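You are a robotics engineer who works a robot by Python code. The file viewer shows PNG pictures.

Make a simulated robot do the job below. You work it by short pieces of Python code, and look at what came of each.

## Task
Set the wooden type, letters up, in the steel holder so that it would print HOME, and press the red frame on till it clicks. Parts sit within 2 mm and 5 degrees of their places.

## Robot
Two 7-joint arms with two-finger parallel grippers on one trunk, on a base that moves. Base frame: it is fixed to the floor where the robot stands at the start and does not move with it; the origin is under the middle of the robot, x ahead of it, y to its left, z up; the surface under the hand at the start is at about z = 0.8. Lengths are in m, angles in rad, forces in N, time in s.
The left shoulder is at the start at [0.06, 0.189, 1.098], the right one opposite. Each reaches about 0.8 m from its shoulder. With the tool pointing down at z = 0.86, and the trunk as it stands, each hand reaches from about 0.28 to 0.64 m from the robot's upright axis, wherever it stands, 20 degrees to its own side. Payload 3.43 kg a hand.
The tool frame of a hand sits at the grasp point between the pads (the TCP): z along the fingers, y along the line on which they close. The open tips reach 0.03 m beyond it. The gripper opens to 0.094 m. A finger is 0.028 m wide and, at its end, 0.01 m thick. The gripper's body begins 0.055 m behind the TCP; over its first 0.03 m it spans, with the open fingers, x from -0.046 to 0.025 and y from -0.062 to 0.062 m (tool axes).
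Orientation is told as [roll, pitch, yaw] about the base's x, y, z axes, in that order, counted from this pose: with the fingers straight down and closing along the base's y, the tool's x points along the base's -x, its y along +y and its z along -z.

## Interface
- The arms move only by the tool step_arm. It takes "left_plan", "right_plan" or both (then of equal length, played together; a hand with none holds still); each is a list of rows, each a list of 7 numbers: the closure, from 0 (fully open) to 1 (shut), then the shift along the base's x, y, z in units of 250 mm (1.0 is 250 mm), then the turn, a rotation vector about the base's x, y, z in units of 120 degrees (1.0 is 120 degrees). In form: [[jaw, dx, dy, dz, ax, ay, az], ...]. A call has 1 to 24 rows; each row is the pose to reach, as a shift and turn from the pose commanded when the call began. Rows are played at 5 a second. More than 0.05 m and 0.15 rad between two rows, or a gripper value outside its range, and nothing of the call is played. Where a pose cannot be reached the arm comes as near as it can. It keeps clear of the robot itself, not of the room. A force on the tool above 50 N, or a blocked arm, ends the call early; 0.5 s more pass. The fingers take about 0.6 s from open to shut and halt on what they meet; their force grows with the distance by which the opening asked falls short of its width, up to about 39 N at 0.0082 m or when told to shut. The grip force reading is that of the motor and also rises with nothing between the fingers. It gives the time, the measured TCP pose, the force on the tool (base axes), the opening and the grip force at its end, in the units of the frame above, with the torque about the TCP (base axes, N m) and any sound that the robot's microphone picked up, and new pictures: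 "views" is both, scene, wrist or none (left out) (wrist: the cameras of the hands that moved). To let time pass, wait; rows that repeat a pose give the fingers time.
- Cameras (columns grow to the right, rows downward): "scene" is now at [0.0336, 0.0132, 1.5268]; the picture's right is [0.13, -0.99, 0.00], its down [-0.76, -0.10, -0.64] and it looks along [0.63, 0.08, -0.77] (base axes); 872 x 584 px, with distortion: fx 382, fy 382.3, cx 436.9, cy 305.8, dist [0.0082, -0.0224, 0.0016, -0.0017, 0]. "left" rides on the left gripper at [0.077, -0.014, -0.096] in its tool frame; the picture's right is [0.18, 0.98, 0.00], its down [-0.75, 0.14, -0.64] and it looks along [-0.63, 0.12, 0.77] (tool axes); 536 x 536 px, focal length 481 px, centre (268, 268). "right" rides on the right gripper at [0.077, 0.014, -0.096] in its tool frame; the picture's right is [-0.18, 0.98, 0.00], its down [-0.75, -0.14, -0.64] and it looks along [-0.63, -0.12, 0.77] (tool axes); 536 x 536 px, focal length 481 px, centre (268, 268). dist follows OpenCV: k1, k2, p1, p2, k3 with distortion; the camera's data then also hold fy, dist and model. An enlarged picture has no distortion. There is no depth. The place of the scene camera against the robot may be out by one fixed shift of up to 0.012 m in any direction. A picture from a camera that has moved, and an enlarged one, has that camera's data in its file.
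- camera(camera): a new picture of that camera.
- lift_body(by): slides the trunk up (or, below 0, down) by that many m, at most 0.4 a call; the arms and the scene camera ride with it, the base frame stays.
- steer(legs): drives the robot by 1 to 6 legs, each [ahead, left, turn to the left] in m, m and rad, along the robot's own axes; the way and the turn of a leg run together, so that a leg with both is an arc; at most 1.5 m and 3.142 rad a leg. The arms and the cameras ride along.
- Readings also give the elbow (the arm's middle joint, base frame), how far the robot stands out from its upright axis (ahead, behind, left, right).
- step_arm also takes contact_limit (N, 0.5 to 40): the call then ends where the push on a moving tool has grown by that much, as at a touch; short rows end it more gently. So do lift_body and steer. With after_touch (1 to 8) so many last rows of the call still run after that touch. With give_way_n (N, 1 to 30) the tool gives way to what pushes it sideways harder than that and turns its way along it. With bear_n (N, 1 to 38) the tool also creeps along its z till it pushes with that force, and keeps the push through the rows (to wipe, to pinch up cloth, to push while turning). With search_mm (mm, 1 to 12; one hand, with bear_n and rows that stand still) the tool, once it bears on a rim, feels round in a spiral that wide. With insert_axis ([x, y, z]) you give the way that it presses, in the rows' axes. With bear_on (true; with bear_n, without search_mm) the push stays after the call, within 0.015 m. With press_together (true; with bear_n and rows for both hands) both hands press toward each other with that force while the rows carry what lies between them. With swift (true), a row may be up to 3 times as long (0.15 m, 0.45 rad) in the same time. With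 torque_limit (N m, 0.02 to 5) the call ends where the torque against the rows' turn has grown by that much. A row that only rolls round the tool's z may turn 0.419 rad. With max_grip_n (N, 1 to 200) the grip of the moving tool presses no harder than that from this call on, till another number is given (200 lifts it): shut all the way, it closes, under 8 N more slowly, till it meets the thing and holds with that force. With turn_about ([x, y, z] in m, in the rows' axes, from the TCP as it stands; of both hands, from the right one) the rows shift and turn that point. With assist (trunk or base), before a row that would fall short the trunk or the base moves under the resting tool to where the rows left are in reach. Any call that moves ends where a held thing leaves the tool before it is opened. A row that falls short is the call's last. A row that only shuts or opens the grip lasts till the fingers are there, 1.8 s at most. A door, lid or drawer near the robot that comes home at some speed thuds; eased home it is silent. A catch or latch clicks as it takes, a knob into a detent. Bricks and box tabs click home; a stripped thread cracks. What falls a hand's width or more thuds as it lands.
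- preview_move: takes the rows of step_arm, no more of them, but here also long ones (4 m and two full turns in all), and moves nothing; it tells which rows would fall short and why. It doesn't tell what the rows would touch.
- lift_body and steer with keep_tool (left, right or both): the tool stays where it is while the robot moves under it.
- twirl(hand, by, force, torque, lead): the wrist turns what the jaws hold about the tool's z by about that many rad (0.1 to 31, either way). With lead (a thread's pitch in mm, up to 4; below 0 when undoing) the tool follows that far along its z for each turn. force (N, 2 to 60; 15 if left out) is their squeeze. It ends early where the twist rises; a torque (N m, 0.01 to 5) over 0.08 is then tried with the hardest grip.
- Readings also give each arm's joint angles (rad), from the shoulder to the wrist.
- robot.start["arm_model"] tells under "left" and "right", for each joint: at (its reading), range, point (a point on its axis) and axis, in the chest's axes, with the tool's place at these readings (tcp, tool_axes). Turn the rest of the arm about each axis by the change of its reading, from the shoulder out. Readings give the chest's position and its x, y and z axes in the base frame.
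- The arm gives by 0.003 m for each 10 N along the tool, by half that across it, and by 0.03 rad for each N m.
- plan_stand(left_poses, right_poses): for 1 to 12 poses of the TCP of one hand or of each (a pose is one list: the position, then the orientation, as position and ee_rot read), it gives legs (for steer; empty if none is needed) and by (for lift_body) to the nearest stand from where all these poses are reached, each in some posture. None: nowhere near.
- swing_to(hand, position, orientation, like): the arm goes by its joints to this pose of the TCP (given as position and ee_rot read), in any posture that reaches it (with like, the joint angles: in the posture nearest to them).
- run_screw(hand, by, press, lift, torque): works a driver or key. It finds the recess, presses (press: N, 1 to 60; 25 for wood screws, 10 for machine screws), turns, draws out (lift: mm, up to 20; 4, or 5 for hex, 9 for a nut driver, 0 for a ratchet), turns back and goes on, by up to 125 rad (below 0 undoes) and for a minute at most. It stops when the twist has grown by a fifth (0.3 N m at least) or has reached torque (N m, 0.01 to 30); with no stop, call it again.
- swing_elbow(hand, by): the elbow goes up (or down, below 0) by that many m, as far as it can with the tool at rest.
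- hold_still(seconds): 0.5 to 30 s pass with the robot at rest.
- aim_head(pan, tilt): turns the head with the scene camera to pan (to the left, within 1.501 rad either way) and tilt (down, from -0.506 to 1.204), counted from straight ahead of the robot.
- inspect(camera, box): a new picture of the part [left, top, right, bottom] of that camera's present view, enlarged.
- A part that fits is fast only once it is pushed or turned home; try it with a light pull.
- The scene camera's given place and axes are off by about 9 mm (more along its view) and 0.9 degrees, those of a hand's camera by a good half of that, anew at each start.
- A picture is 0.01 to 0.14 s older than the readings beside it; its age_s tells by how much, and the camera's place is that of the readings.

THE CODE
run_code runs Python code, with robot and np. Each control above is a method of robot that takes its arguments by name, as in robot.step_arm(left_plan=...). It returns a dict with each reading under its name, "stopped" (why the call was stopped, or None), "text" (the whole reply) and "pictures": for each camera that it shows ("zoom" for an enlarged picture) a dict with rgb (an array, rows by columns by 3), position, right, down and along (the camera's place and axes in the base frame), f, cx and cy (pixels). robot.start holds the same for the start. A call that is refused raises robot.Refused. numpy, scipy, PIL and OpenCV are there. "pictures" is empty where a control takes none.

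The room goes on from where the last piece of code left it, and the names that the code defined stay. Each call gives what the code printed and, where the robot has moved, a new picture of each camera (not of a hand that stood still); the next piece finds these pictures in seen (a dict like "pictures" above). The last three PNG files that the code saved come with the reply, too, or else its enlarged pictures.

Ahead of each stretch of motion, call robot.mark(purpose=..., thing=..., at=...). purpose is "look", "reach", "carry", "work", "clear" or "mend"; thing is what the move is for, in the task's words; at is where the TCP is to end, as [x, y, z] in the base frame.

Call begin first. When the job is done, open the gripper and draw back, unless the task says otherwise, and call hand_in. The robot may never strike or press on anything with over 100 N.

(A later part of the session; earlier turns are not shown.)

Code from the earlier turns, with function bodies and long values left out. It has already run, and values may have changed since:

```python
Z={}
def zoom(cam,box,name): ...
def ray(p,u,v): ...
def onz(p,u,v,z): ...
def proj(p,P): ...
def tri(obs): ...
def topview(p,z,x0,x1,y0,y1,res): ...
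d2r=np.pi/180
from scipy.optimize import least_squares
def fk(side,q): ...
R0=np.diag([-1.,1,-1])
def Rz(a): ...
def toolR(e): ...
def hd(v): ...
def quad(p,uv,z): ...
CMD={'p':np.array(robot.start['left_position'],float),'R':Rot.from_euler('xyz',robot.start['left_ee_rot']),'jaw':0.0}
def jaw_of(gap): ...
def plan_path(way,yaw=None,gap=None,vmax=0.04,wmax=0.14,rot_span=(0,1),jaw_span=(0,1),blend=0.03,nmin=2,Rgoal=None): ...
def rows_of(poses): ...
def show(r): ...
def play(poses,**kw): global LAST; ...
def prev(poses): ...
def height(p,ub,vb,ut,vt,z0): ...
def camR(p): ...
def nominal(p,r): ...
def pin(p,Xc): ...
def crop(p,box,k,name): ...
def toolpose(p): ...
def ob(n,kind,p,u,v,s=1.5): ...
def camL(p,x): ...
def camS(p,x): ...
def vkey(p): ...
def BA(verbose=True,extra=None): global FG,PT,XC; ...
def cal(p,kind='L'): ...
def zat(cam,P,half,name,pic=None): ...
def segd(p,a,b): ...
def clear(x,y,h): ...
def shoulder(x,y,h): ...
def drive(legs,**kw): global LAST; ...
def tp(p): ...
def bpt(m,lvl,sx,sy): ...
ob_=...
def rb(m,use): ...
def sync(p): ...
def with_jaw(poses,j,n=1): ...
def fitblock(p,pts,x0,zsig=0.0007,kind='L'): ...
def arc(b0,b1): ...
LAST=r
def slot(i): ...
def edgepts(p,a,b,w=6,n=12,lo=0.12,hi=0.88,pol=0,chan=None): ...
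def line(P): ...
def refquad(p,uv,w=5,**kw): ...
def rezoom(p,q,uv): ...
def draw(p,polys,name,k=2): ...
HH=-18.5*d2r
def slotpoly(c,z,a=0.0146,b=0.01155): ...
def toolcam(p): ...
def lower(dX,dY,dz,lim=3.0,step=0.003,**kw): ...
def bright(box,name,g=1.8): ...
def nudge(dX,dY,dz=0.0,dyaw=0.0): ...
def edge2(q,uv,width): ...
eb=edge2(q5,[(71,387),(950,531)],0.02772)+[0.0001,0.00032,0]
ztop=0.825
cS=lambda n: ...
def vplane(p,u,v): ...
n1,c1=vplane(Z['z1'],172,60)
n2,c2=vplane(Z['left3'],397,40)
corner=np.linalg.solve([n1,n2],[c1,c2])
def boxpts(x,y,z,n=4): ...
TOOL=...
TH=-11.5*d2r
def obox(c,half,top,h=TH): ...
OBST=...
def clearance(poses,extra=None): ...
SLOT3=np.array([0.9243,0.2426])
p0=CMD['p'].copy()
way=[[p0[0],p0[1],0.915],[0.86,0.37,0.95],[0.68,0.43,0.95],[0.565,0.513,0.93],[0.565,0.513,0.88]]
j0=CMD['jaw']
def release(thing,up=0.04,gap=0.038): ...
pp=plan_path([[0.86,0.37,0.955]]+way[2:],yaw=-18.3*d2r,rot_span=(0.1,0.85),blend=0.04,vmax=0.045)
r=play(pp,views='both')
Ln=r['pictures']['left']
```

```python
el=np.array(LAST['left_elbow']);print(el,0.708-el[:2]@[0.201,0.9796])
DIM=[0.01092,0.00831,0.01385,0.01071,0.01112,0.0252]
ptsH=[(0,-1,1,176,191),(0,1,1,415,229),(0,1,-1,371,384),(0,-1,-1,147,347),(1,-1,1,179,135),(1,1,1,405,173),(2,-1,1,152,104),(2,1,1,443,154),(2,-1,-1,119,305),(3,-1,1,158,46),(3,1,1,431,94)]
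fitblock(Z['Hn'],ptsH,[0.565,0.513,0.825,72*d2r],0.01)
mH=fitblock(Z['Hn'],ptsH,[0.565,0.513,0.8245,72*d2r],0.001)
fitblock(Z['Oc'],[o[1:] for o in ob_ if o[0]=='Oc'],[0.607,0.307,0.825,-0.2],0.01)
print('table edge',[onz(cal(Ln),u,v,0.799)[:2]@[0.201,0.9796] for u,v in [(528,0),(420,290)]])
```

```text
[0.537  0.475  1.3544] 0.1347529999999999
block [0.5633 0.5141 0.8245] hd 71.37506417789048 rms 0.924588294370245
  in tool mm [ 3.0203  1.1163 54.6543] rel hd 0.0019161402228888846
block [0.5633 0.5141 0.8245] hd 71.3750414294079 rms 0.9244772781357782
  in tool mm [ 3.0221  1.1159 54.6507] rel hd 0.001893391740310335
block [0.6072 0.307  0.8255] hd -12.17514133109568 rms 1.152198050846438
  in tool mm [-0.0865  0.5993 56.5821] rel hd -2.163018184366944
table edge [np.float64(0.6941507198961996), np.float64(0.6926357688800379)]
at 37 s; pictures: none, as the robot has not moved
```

```python
def grasp(m,Lp,yaw,dz=0.0222,offx=0.0):
    sync(Lp)
    tgt=m[:3]+[0,0,dz]+offx*toolR([0,0,yaw])[:,0]
    pp=plan_path([[tgt[0],tgt[1],tgt[2]+0.015],tgt],yaw=yaw,gap=0.034,vmax=0.015,blend=0.008)
    r=play(with_jaw(pp,1.0),max_grip_n=20,views='wrist');tp(r['pictures']['left']);return r
r=grasp(mH,Ln,mH[3]-np.pi/2)
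qH=bright([232,130,332,230],'Hg')
```

```text
{'time': 39.4, 'stopped': None, 'left_position': [0.5615, 0.5158, 0.8484], 'left_ee_rot': [-0.001, 0.002, -0.325], 'left_contact_force': [0.8, 0.3, -0.3], 'left_torque': [0.0, 0.01, -0.01], 'left_finger_gap': 0.0211, 'left_grip_force': 18.3, 'left_joint angles': [2.197, 0.56, 1.054, 1.524, -0.208, 0.003, -1.091], 'chest position': [0.2086, 0.2785, 1.2298]}
  > left joints allow a turn about the tool's z of: [4.538, -6.283]
  err mm [-1.7569  1.7302  1.7241]
tool [0.5638 0.515  0.8471] rpy deg [ -0.0537   0.0104 -18.5085] cmd [0.5633 0.5141 0.8467]
Hg (536, 536, 3) {'position': array([0.4864, 0.5262, 0.9431]), 'right': array([ 0.1368,  0.9906, -0.0007]), 'down': array([ 0.7604, -0.1046,  0.6409]), 'along': array([ 0.6349, -0.0882, -0.7676]), 'f': 2579.7, 'cx': 193.0, 'cy': 739.7, 'age_s': 0.025}
at 39 s; pictures: scene, left, Hg.png
```

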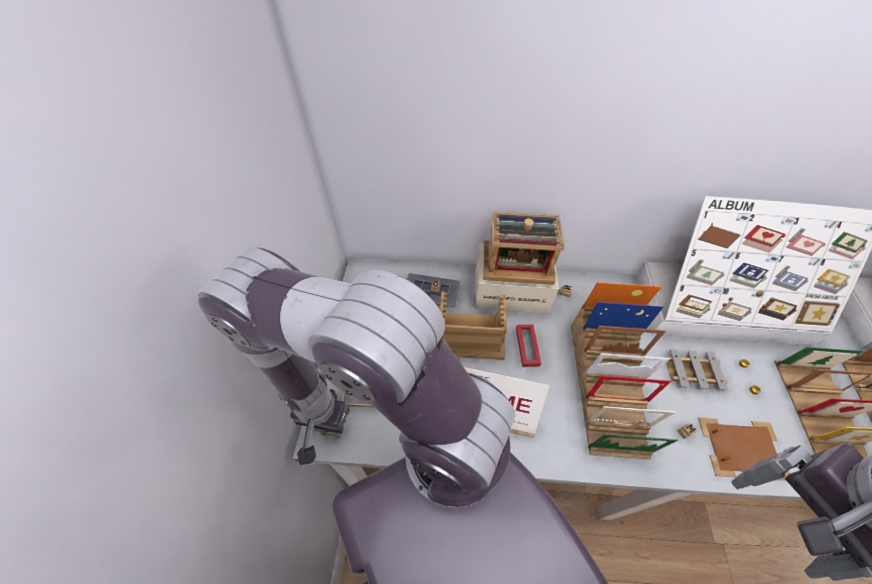

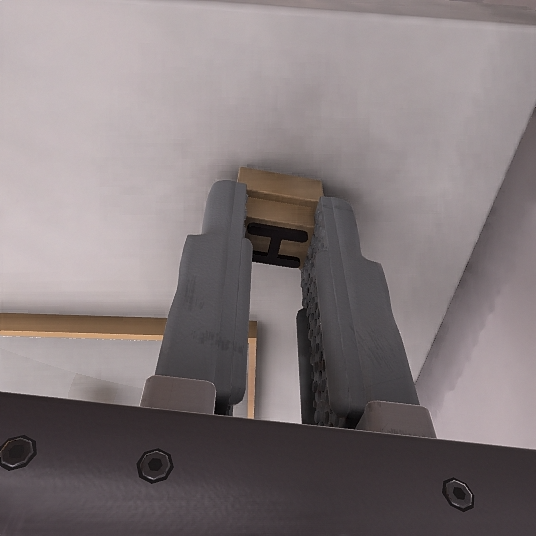

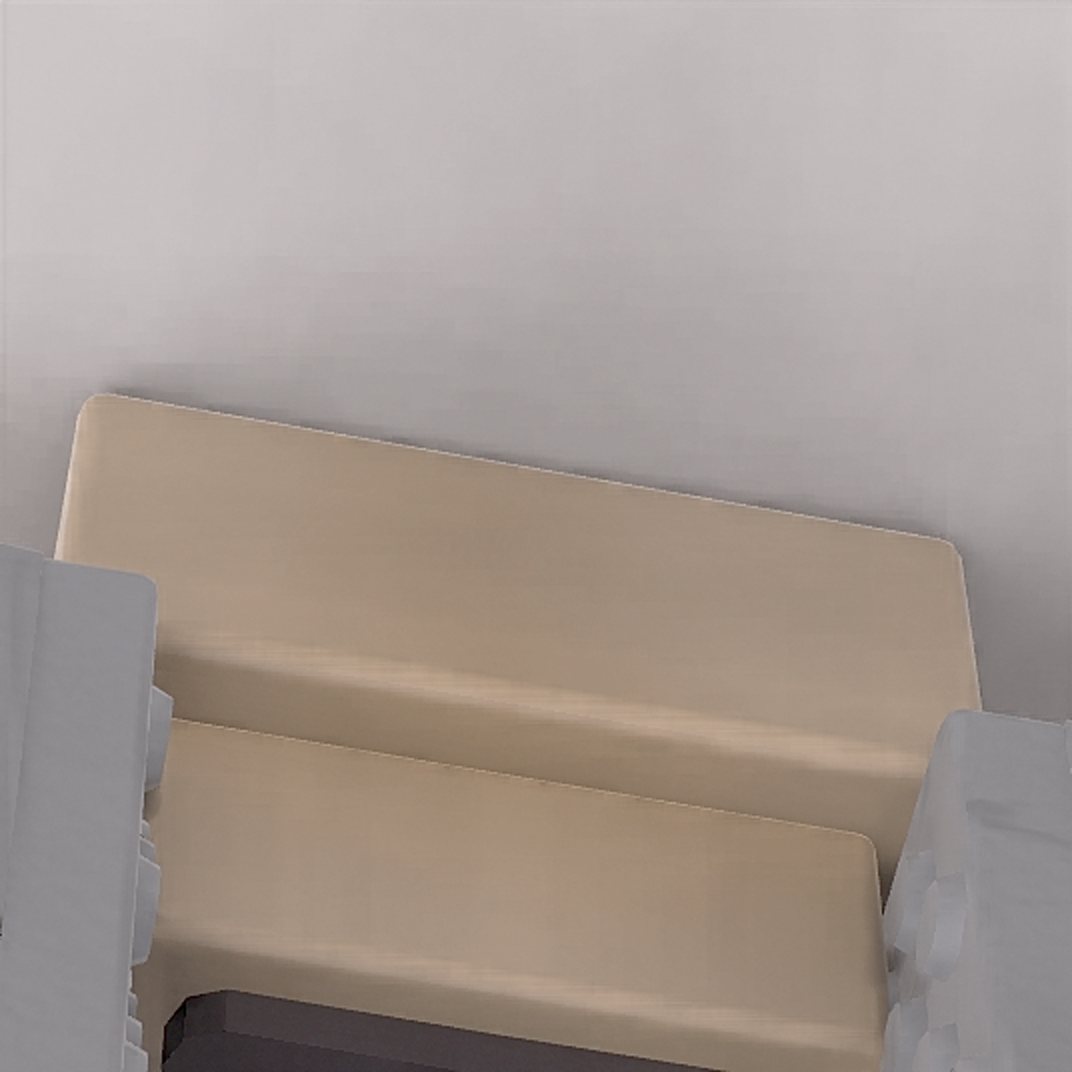

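```python
ebO=eb.copy()
ebH=edge2(qH,[(81,388),(958,541)],0.02772)+[0.0001,0.00032,0]
def hover(i,e,h=0.004):
    d=ebO-e;return np.r_[SLOT3,0.865+h]+Rz(HH)@(d+[0,(3-i)*0.025,0])
T4=hover(4,ebH);print(T4)
robot.mark(purpose="carry",thing="wooden type H",at=[T4[0],T4[1],0.855])
p0=CMD['p'].copy()
pp=plan_path([[p0[0],p0[1],0.92],[0.68,0.43,0.95],[0.86,0.35,0.96],[T4[0],T4[1],0.94],[T4[0],T4[1],T4[2]+0.012]],yaw=HH-np.pi/2-0.3*d2r,rot_span=(0.1,0.78),blend=0.04,vmax=0.045)
pp+=[(pp[-1][0],T4+[0,0,dz],pp[-1][2],pp[-1][3]) for dz in (0.004,0)]
clearance(pp);prev(pp)
r=play(pp,views='wrist');Lo=r['pictures']['left'];tp(Lo)
qa=bright([232,130,332,230],'Ho');qb=bright([225,5,375,155],'Ho2')
```

```text
[ -0.0246  10.0778 -46.3611] -0.45
[0.9161 0.219  0.8688]
{'lwall': (0.028, 1), 'bwall': (0.058, 16), 'shadowbox': (0.022, 19), 'pedestal': (0.032, 19), 'sample': (0.036, 19)}
19 every row is in reach
{'time': 44.4, 'stopped': None, 'left_position': [0.9142, 0.2199, 0.8695], 'left_ee_rot': [0.002, -0.003, -1.897], 'left_contact_force': [0.2, 0.9, 0.0], 'left_torque': [0.01, 0.0, -0.02], 'left_finger_gap': 0.0211, 'left_grip_force': 18.7, 'left_joint angles': [1.096, 1.433, -0.175, 1.232, 0.002, 0.648, -1.772], 'chest position': [0.2087, 0.2773, 1.232]}
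  > left joints allow a turn about the tool's z of: [1.222, -4.712]
  err mm [-1.8992  0.8595  0.651 ]
tool [0.9156 0.2206 0.8689] rpy deg [   0.1839   -0.1811 -108.7475] cmd [0.9161 0.219  0.8688]
Ho (536, 536, 3) {'position': array([0.9269, 0.2984, 0.9646]), 'right': array([ 0.9901, -0.1409,  0.0028]), 'down': array([-0.1096, -0.7571,  0.6441]), 'along': array([-0.0887, -0.6379, -0.765 ]), 'f': 2579.7, 'cx': 193.0, 'cy': 739.7, 'age_s': 0.029}
Ho2 (536, 536, 3) {'position': array([0.9269, 0.2984, 0.9646]), 'right': array([ 0.9901, -0.1409,  0.0028]), 'down': array([-0.1096, -0.7571,  0.6441]), 'along': array([-0.0887, -0.6379, -0.765 ]), 'f': 1719.8, 'cx': 153.7, 'cy': 939.8, 'age_s': 0.029}
at 44 s; pictures: scene, left, Ho.png, Ho2.png
```

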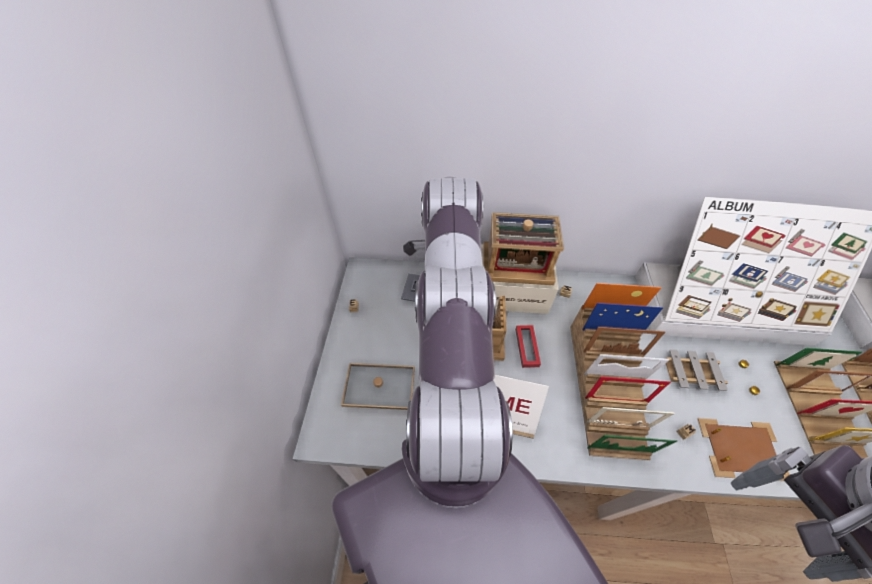

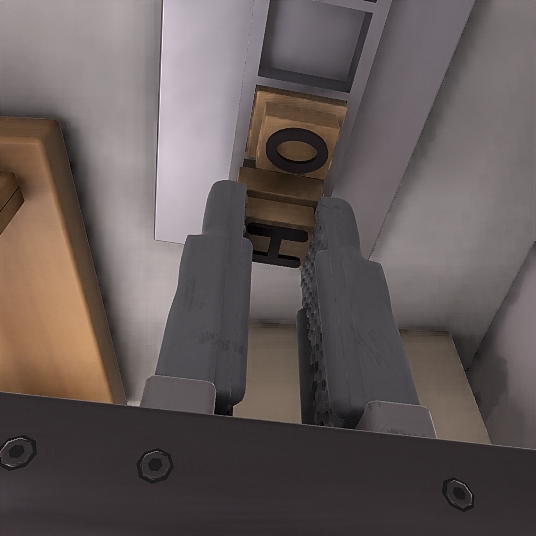

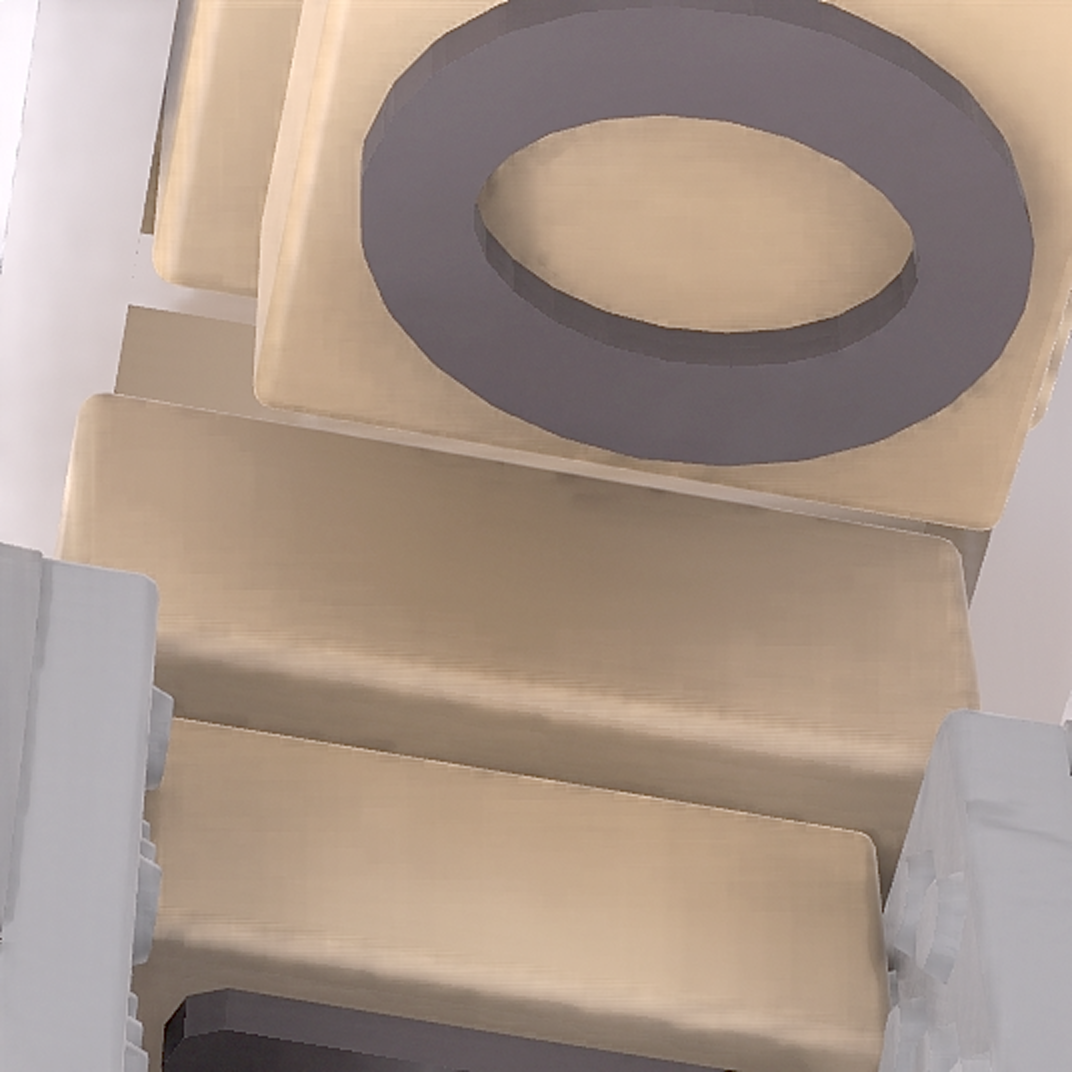

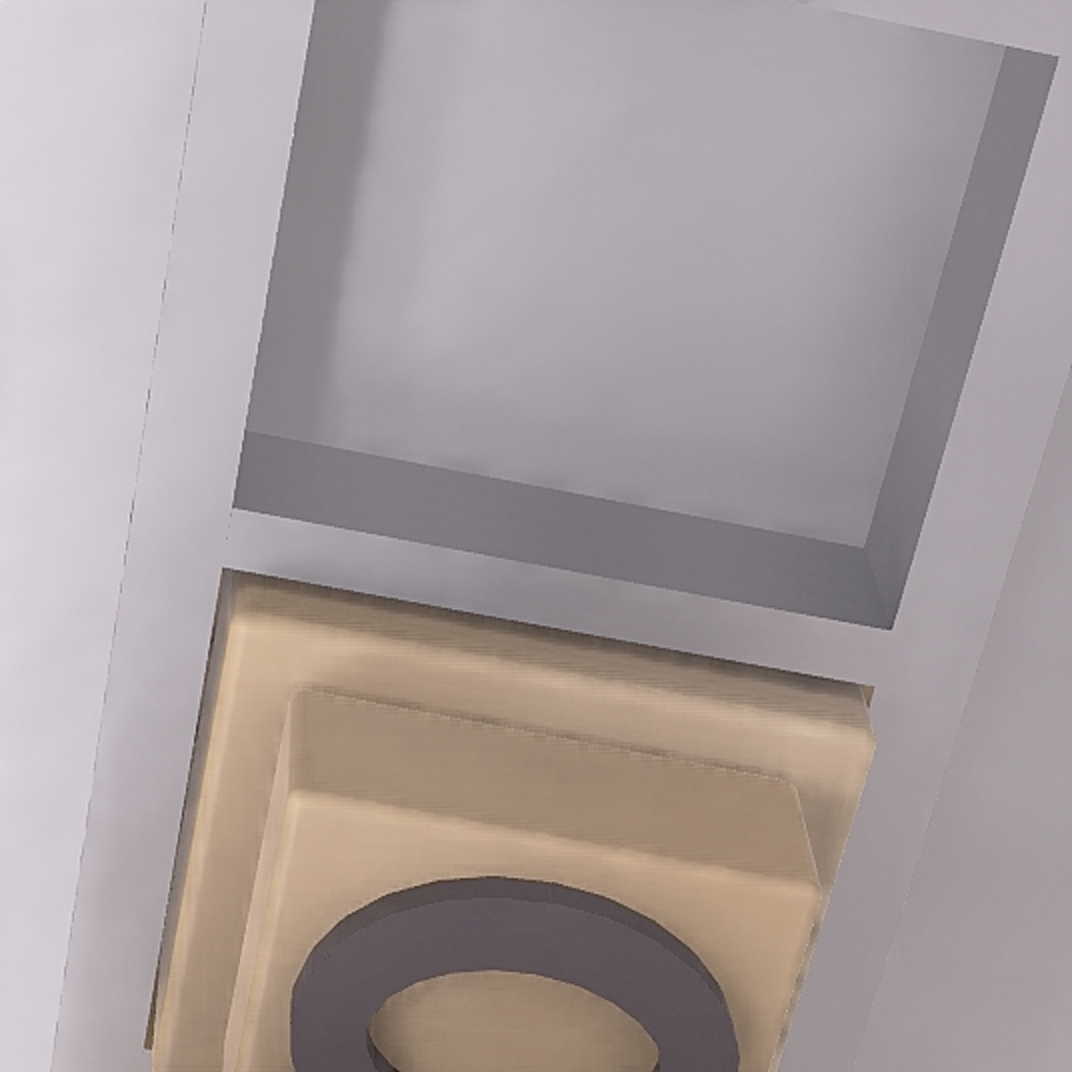

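```python
def fitholder(pts,i0,eb_,hb):
    """pts: (pic,slot,sx,sy,u2,v2); gives the offset of the block's lower near edge from its place in pocket i0"""
    def f(m):
        r=[]
        for q,i,sx,sy,u,v in pts:
            P=m[:3]+Rz(m[3])@[sx*0.0143,(i0-i)*0.025+sy*0.0113-0.011,0]
            r+=list(proj(toolcam(q),P)[0]-[u/2-.25,v/2-.25])
        return r
    s=least_squares(f,[0,0.01,-0.05,0],x_scale=0.001);e=s.x[:3]-eb_;dy=np.degrees(s.x[3])-hb
    print('offset mm',1000*e,'dyaw',round(dy,2),'res',np.round(s.fun,1));return e,dy
e,dy=fitholder([(qb,2,-1,-1,233,507),(qb,2,1,-1,892,630),(qb,2,1,1,1058,57),(qb,3,-1,1,222,567),(qb,3,1,1,875,687),(qa,3,-1,-1,139,233),(qa,4,-1,1,128,304)],4,ebH,-0.45)
assert np.abs(e[:2]).max()<0.003
r=nudge(0.85*e[0],0.85*e[1],e[2]+0.0018,dy*d2r*0.8)
qa=bright([232,130,332,230],'Ho');qb=bright([225,5,375,155],'Ho2')
```

```text
offset mm [ 1.5024  0.1536 -4.7647] dyaw 0.64 res [-0.7  0.9 -0.4  0.7  0.4 -0.2  0.2 -0.6  0.1 -0.5  0.2  0.3  0.  -0.5]
{'time': 45.1, 'stopped': None, 'left_position': [0.9158, 0.2216, 0.8664], 'left_ee_rot': [-0.001, -0.001, -1.889], 'left_contact_force': [0.6, -0.3, -0.5], 'left_torque': [-0.01, 0.0, 0.0], 'left_finger_gap': 0.0211, 'left_grip_force': 18.1, 'left_joint angles': [1.098, 1.447, -0.176, 1.215, 0.002, 0.656, -1.763], 'chest position': [0.2087, 0.2773, 1.232]}
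  > left joints allow a turn about the tool's z of: [1.222, -4.712]
  err mm [-1.5517  2.8409  0.5157]
tool [0.916  0.2212 0.8667] rpy deg [  -0.0647   -0.1456 -108.2028] cmd [0.9174 0.2188 0.8659]
Ho (536, 536, 3) {'position': array([0.9269, 0.2989, 0.9625]), 'right': array([ 0.9914, -0.1315, -0.0014]), 'down': array([-0.0999, -0.7593,  0.643 ]), 'along': array([-0.0856, -0.6372, -0.7659]), 'f': 2579.7, 'cx': 193.0, 'cy': 739.7, 'age_s': 0.043}
Ho2 (536, 536, 3) {'position': array([0.9269, 0.2989, 0.9625]), 'right': array([ 0.9914, -0.1315, -0.0014]), 'down': array([-0.0999, -0.7593,  0.643 ]), 'along': array([-0.0856, -0.6372, -0.7659]), 'f': 1719.8, 'cx': 153.7, 'cy': 939.8, 'age_s': 0.043}
at 45 s; pictures: scene, Ho.png, Ho2.png
```

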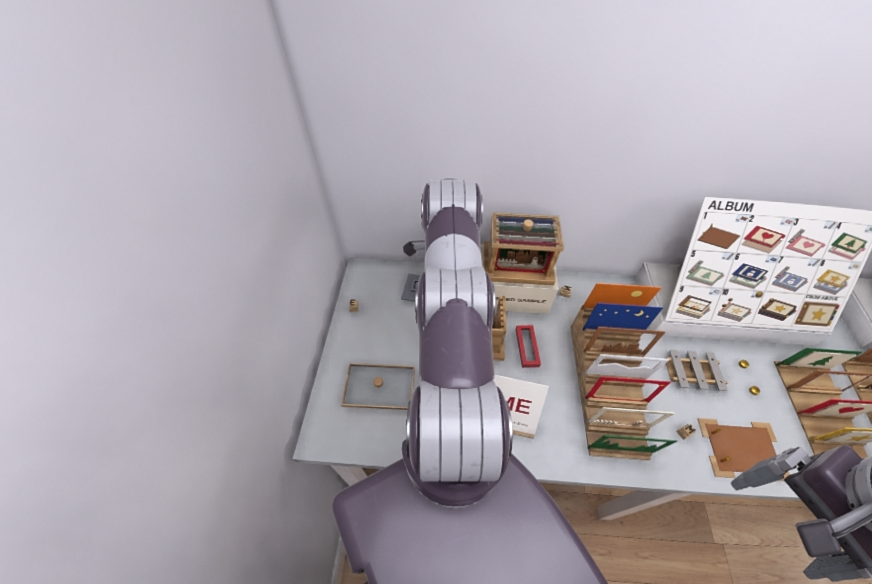

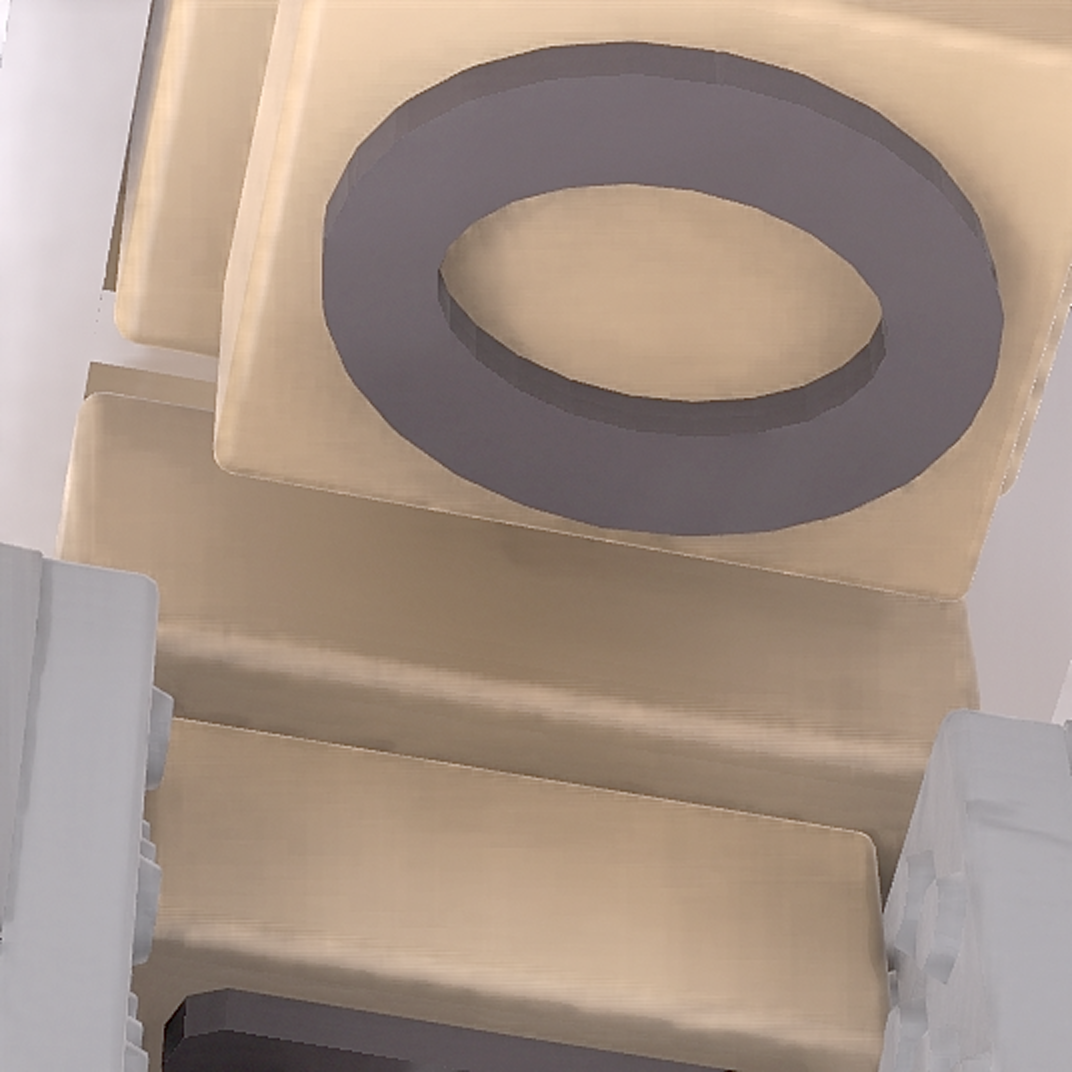

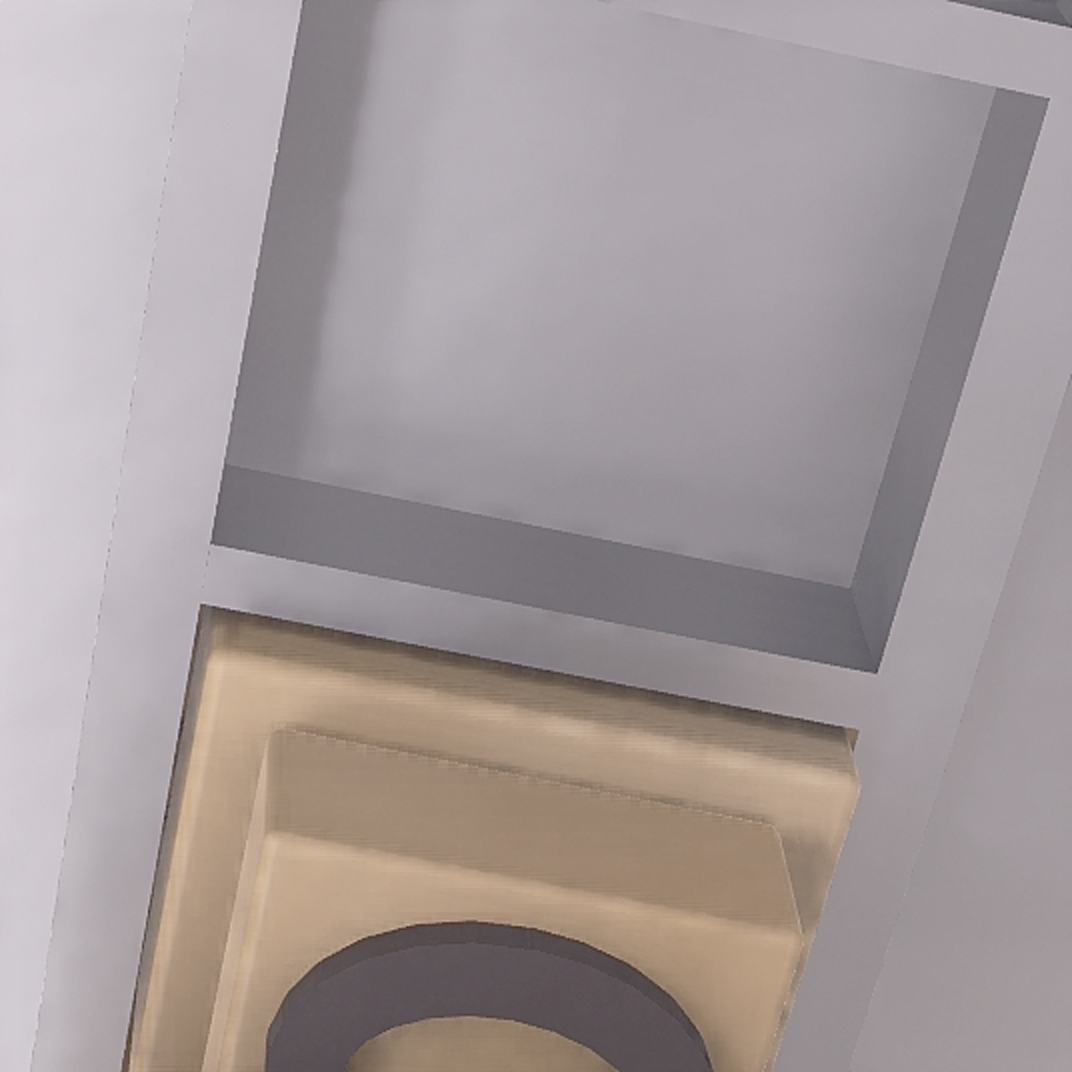

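```python
e,dy=fitholder([(qb,2,-1,-1,211,543),(qb,2,1,-1,877,673),(qb,2,1,1,1049,99),(qb,3,-1,1,200,603),(qb,3,1,1,859,730),(qa,3,-1,-1,102,289),(qa,4,-1,1,90,361)],4,ebH,-0.45)
assert np.abs(e[:2]).max()<0.0012
r=lower(0.85*e[0],0.85*e[1],e[2]-0.013,lim=4.0)
qa=bright([200,100,360,260],'Ho')
```

```text
offset mm [ 0.5304 -0.6798 -2.05  ] dyaw 0.12 res [-0.4  1.  -0.4  0.7  0.2 -0.2  0.3 -0.4  0.4 -0.6 -0.1  0.5 -0.  -0.8]
{'time': 46.4, 'stopped': "stopped in row 4 (left hand): the force on the tool changed by as much as was asked; the commanded pose now lies on the row's line, as far along as the tool got", 'left_position': [0.9154, 0.2205, 0.8656], 'left_ee_rot': [0.001, 0.001, -1.889], 'left_contact_force': [1.0, 0.9, 0.1], 'left_torque': [0.08, -0.03, 0.03], 'left_finger_gap': 0.0211, 'left_grip_force': 18.8, 'left_joint angles': [1.096, 1.449, -0.173, 1.21, 0.0, 0.654, -1.761], 'chest position': [0.2088, 0.2775, 1.232]}
  > left joints allow a turn about the tool's z of: [1.222, -4.712]
  > stopped in row 4 (left hand): the force on the tool changed by as much as was asked; the commanded pose now lies on the row's line, as far along as the tool got
STOPPED
tool [0.9159 0.2194 0.8642] rpy deg [  -0.0809    0.017  -108.299 ] cmd [0.9154 0.2205 0.8656]
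Ho (536, 536, 3) {'position': array([0.9269, 0.2968, 0.9602]), 'right': array([ 0.9911, -0.1332, -0.0011]), 'down': array([-0.1015, -0.7609,  0.6408]), 'along': array([-0.0862, -0.6349, -0.7677]), 'f': 1612.3, 'cx': 227.8, 'cy': 562.8, 'age_s': 0.043}
at 46 s; pictures: scene, Ho.png
```

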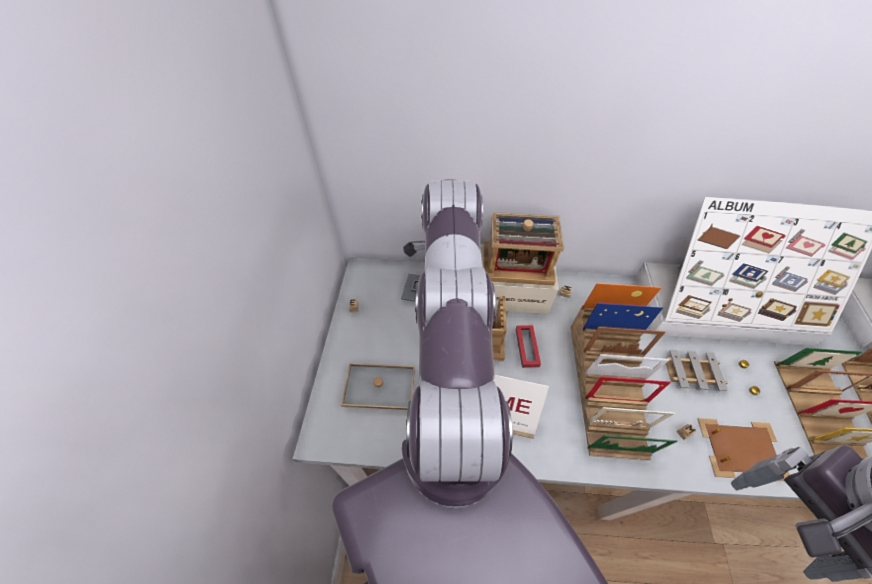

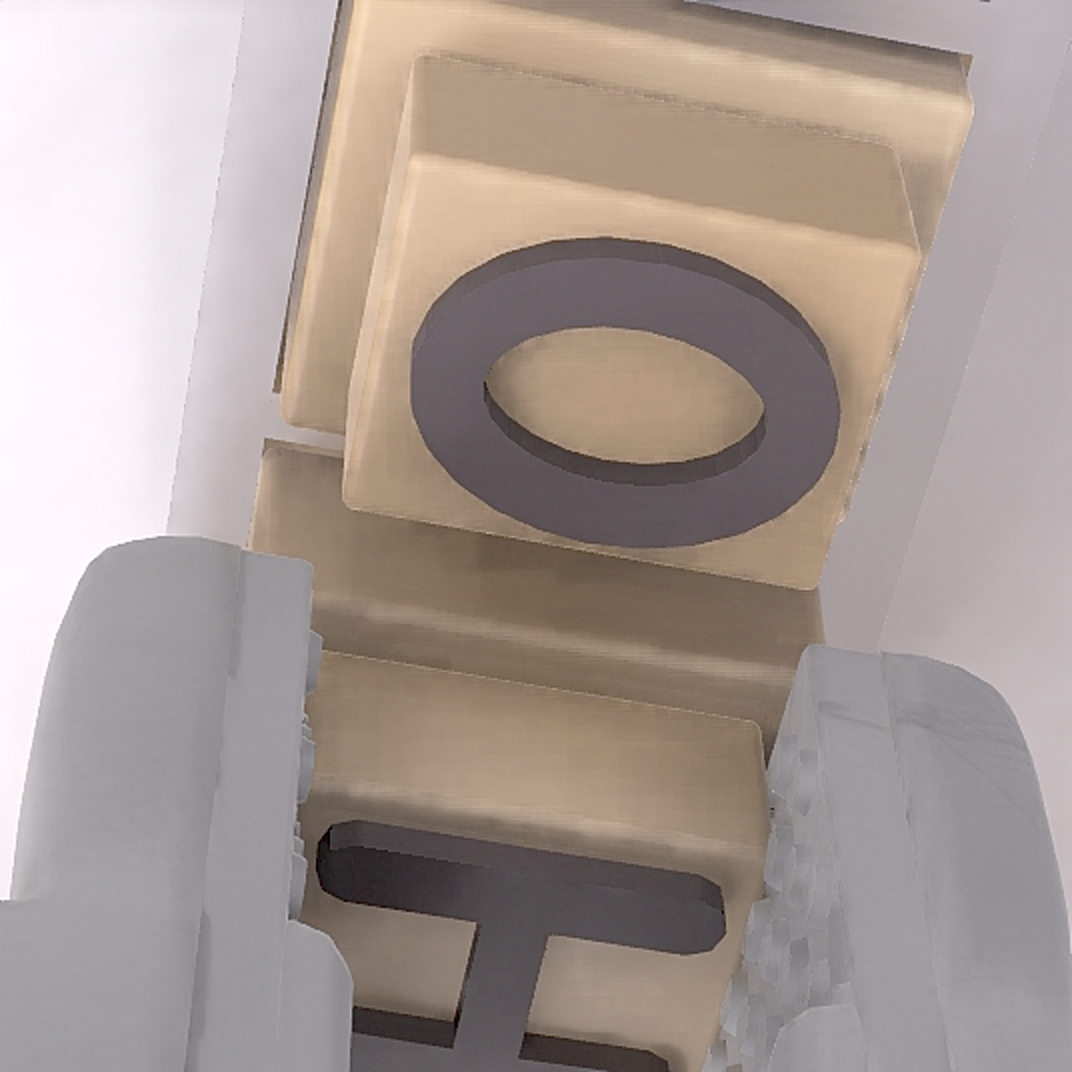

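```python
qc=qa
qa=bright([232,130,332,230],'Ho')
e,dy=fitholder([(qc,3,1,1,973,55),(qc,3,-1,-1,272,391),(qc,4,-1,1,264,437)],4,ebH,-0.45)
qb=bright([225,5,375,155],'Ho2')
```

```text
Ho (536, 536, 3) {'position': array([0.9269, 0.2968, 0.9602]), 'right': array([ 0.9911, -0.1332, -0.0011]), 'down': array([-0.1015, -0.7609,  0.6408]), 'along': array([-0.0862, -0.6349, -0.7677]), 'f': 2579.7, 'cx': 193.0, 'cy': 739.7, 'age_s': 0.043}
offset mm [ 0.2489 -0.4903 -0.5507] dyaw 0.07 res [ 0.  -0.  -0.2  0.6  0.1 -0.6]
Ho2 (536, 536, 3) {'position': array([0.9269, 0.2968, 0.9602]), 'right': array([ 0.9911, -0.1332, -0.0011]), 'down': array([-0.1015, -0.7609,  0.6408]), 'along': array([-0.0862, -0.6349, -0.7677]), 'f': 1719.8, 'cx': 153.7, 'cy': 939.8, 'age_s': 0.043}
at 46 s; pictures: Ho.png, Ho2.png
```

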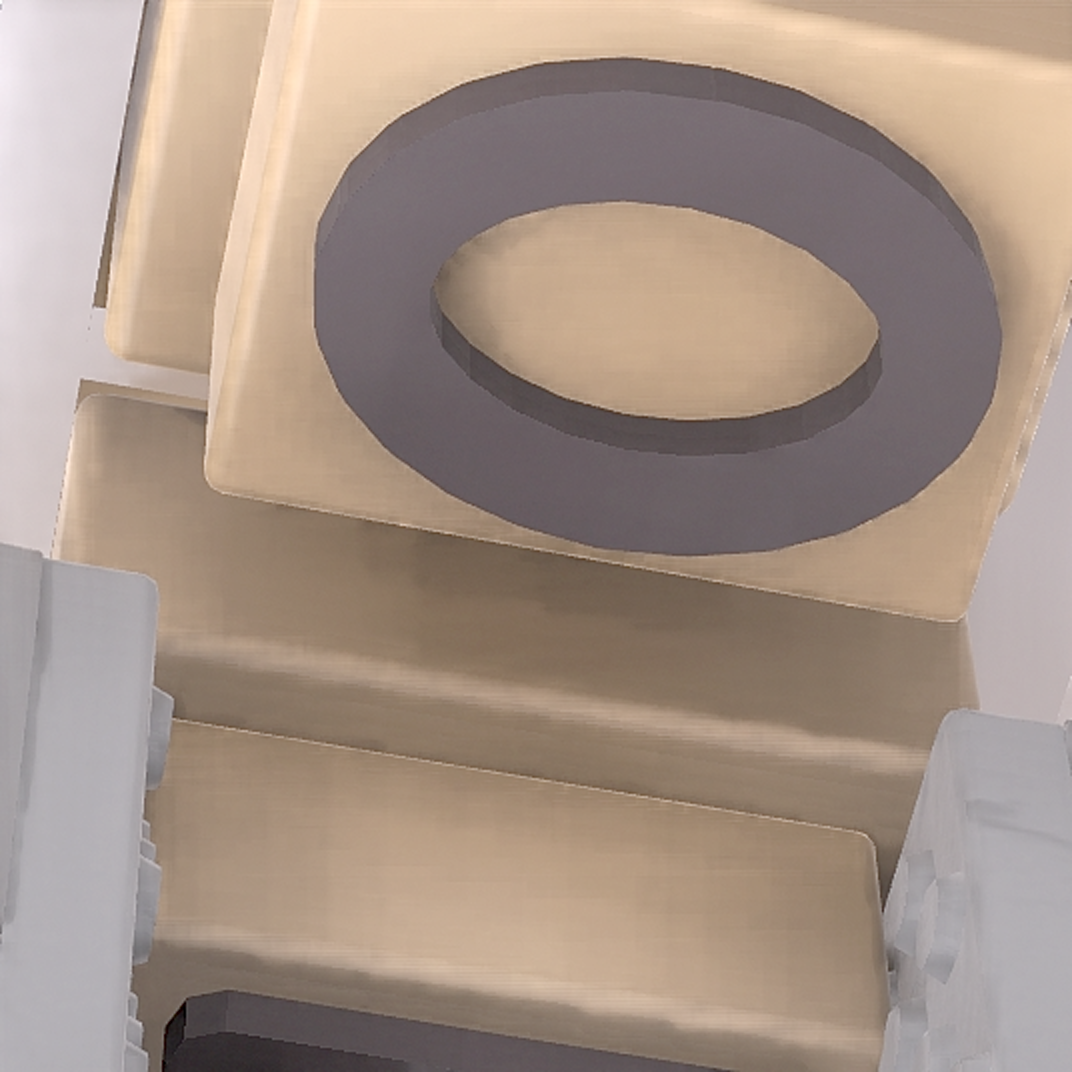

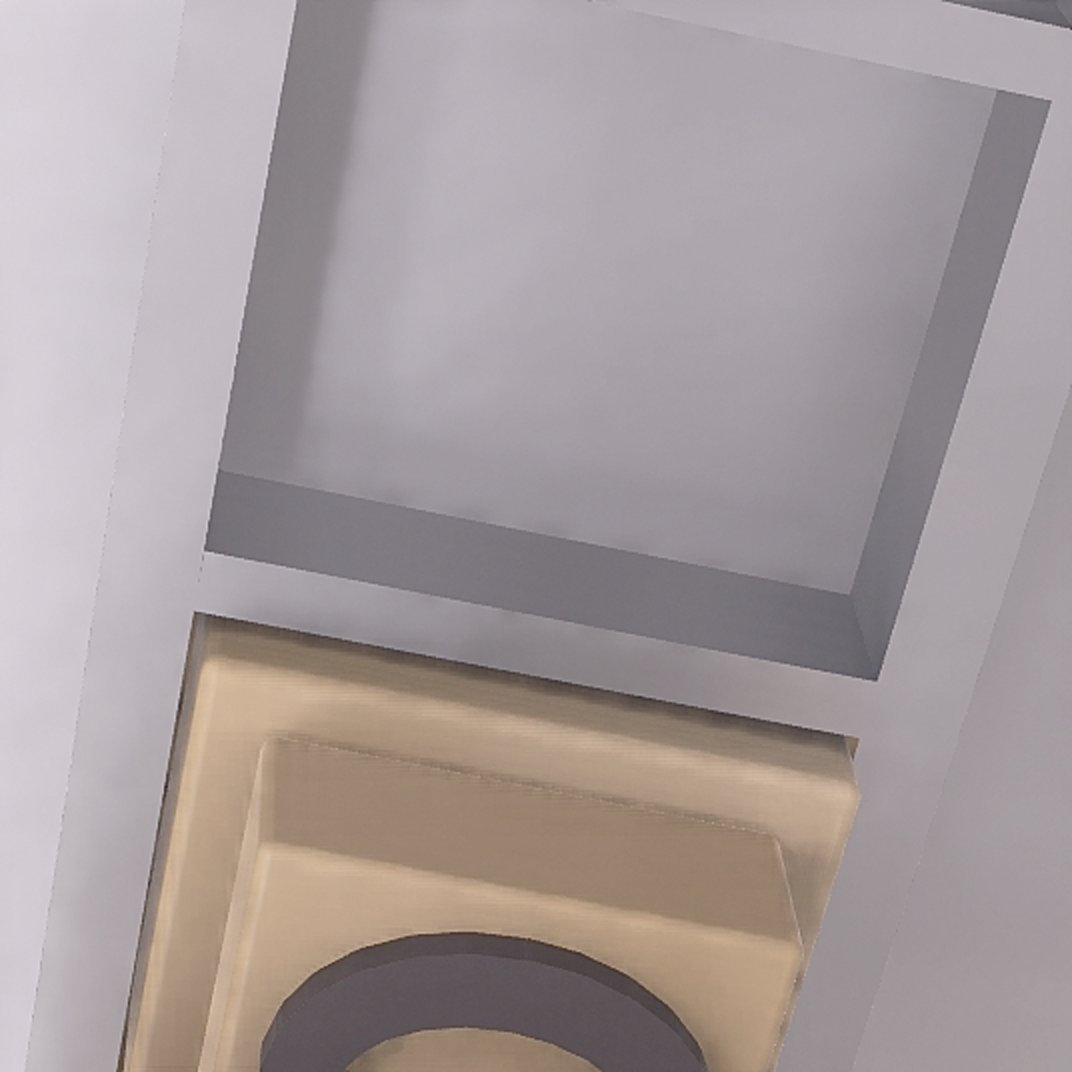

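```python
def lower(dX,dY,dz,lim=4.0,step=0.003,z0=0.0,**kw):
    d=Rz(HH)@[dX,dY,0];n=max(2,int(np.ceil(abs(dz-z0)/step)))
    poses=[(CMD['jaw'],CMD['p']+d+[0,0,z0+(dz-z0)*i/n],CMD['R'],CMD['yaw']) for i in range(n+1)]
    r=play(poses,contact_limit=lim,views='wrist',**kw);tp(r['pictures']['left']);return r
r=lower(0.00038,-0.00018,-0.013)
qa=bright([232,130,332,230],'Ho')
```

```text
{'time': 47.5, 'stopped': "stopped in row 3 (left hand): the force on the tool changed by as much as was asked; the commanded pose now lies on the row's line, as far along as the tool got", 'left_position': [0.9158, 0.2202, 0.8658], 'left_ee_rot': [0.001, 0.001, -1.89], 'left_contact_force': [1.3, 0.8, 0.7], 'left_torque': [0.05, 0.0, 0.03], 'left_finger_gap': 0.0211, 'left_grip_force': 18.4, 'left_joint angles': [1.096, 1.45, -0.173, 1.204, 0.0, 0.658, -1.761], 'chest position': [0.2085, 0.2775, 1.232]}
  > left joints allow a turn about the tool's z of: [1.222, -4.712]
  > stopped in row 3 (left hand): the force on the tool changed by as much as was asked; the commanded pose now lies on the row's line, as far along as the tool got
STOPPED
tool [0.9163 0.2191 0.8644] rpy deg [  -0.0907    0.0145 -108.3055] cmd [0.9158 0.2202 0.8658]
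Ho (536, 536, 3) {'position': array([0.9273, 0.2965, 0.9604]), 'right': array([ 0.9911, -0.1333, -0.0013]), 'down': array([-0.1015, -0.7609,  0.6408]), 'along': array([-0.0864, -0.6349, -0.7677]), 'f': 2579.7, 'cx': 193.0, 'cy': 739.7, 'age_s': 0.046}
at 48 s; pictures: scene, Ho.png
```

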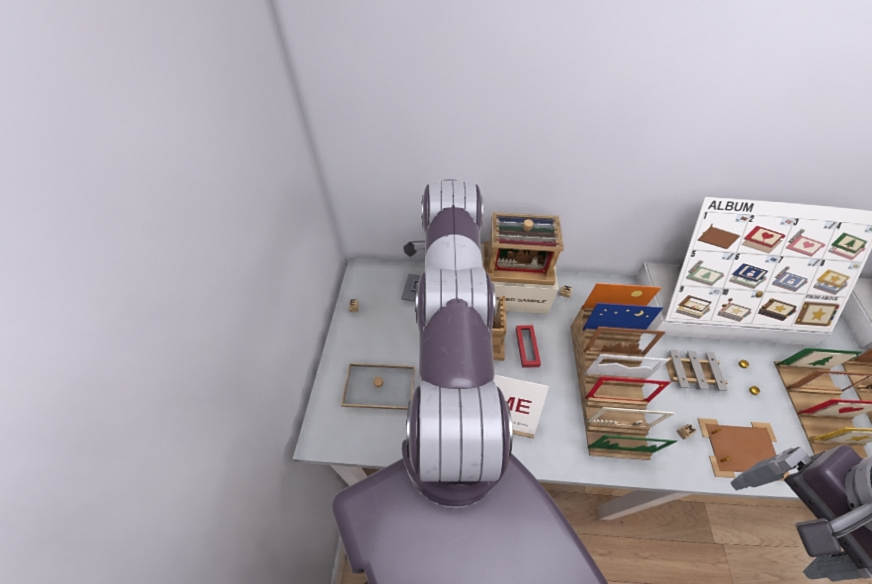

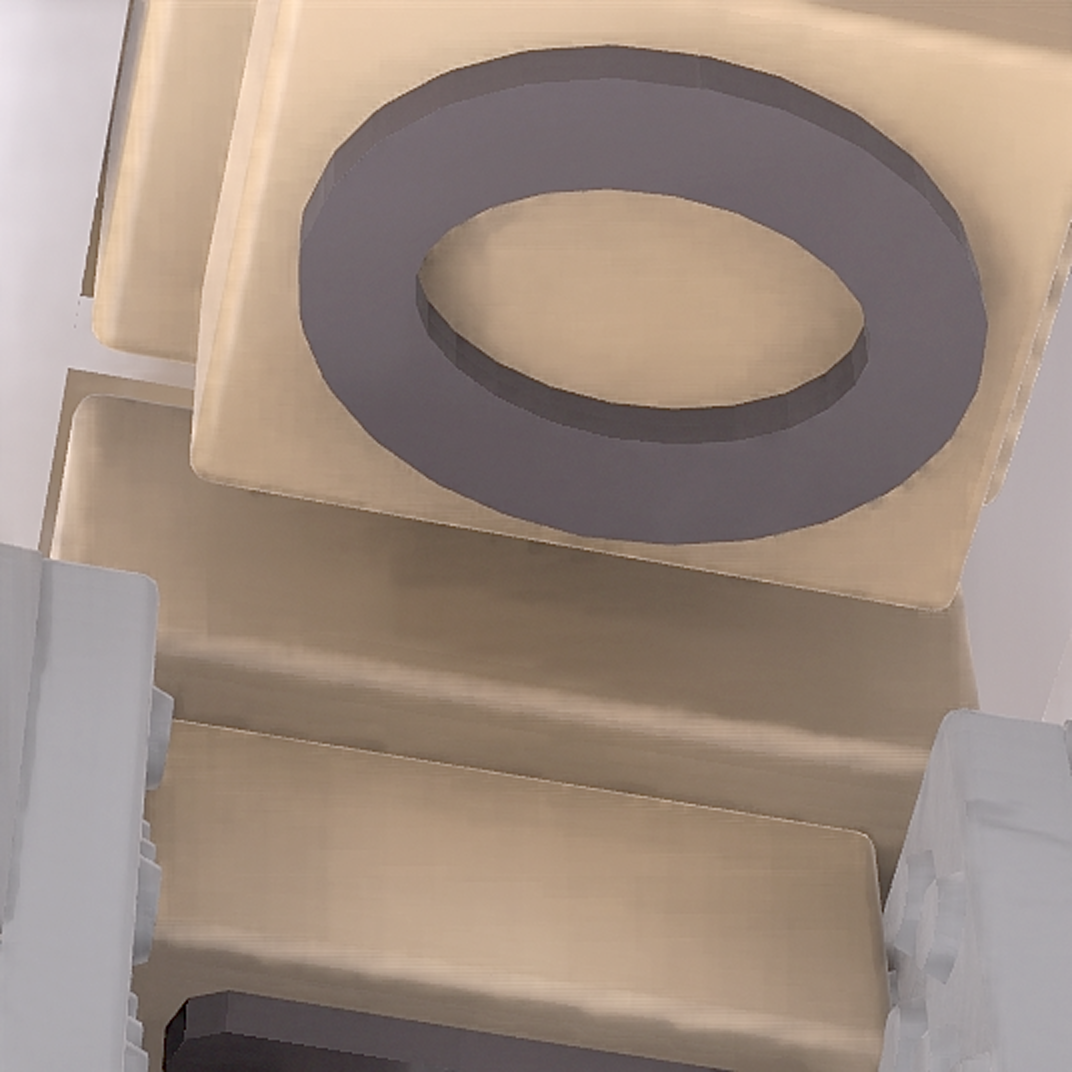

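```python
def search(bear=6,mm=2,n=3):
    global LAST
    r=robot.step_arm(left_plan=[[CMD['jaw'],0,0,0,0,0,0]]*n,bear_n=bear,search_mm=mm,views='wrist');LAST=r;show(r)
    T,_=tp(r['pictures']['left']);CMD['p']=(T+np.array(r['left_position']))/2;return r
r=search()
qa=bright([232,130,332,230],'Ho');qc=bright([200,100,360,260],'Ho2')
```

```text
{'time': 50.6, 'stopped': 'stopped in row 3 (left hand): it sank and bears again, or is held from two sides; the commanded pose is now the measured one', 'left_position': [0.9159, 0.2198, 0.8552], 'left_ee_rot': [-0.001, 0.001, -1.89], 'left_contact_force': [0.7, 0.3, 1.2], 'left_torque': [0.03, 0.02, 0.05], 'left_finger_gap': 0.0211, 'left_grip_force': 18.2, 'left_joint angles': [1.096, 1.477, -0.168, 1.178, 0.0, 0.654, -1.761], 'chest position': [0.2084, 0.2775, 1.2319]}
  > left joints allow a turn about the tool's z of: [1.222, -4.712]
  > the left tool went since the first touch: [0.0, 0.0002, -0.0094]
  > stopped in row 3 (left hand): it sank and bears again, or is held from two sides; the commanded pose is now the measured one
tool [0.9154 0.2195 0.8555] rpy deg [  -0.1373   -0.0233 -108.261 ] cmd [0.9158 0.2202 0.8658]
Ho (536, 536, 3) {'position': array([0.9265, 0.297 , 0.9515]), 'right': array([ 0.9912, -0.1325, -0.0022]), 'down': array([-0.1003, -0.7608,  0.6412]), 'along': array([-0.0867, -0.6353, -0.7674]), 'f': 2579.7, 'cx': 193.0, 'cy': 739.7, 'age_s': 0.024}
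Ho2 (536, 536, 3) {'position': array([0.9265, 0.297 , 0.9515]), 'right': array([ 0.9912, -0.1325, -0.0022]), 'down': array([-0.1003, -0.7608,  0.6412]), 'along': array([-0.0867, -0.6353, -0.7674]), 'f': 1612.3, 'cx': 227.8, 'cy': 562.8, 'age_s': 0.024}
at 51 s; pictures: scene, left, Ho.png, Ho2.png
```

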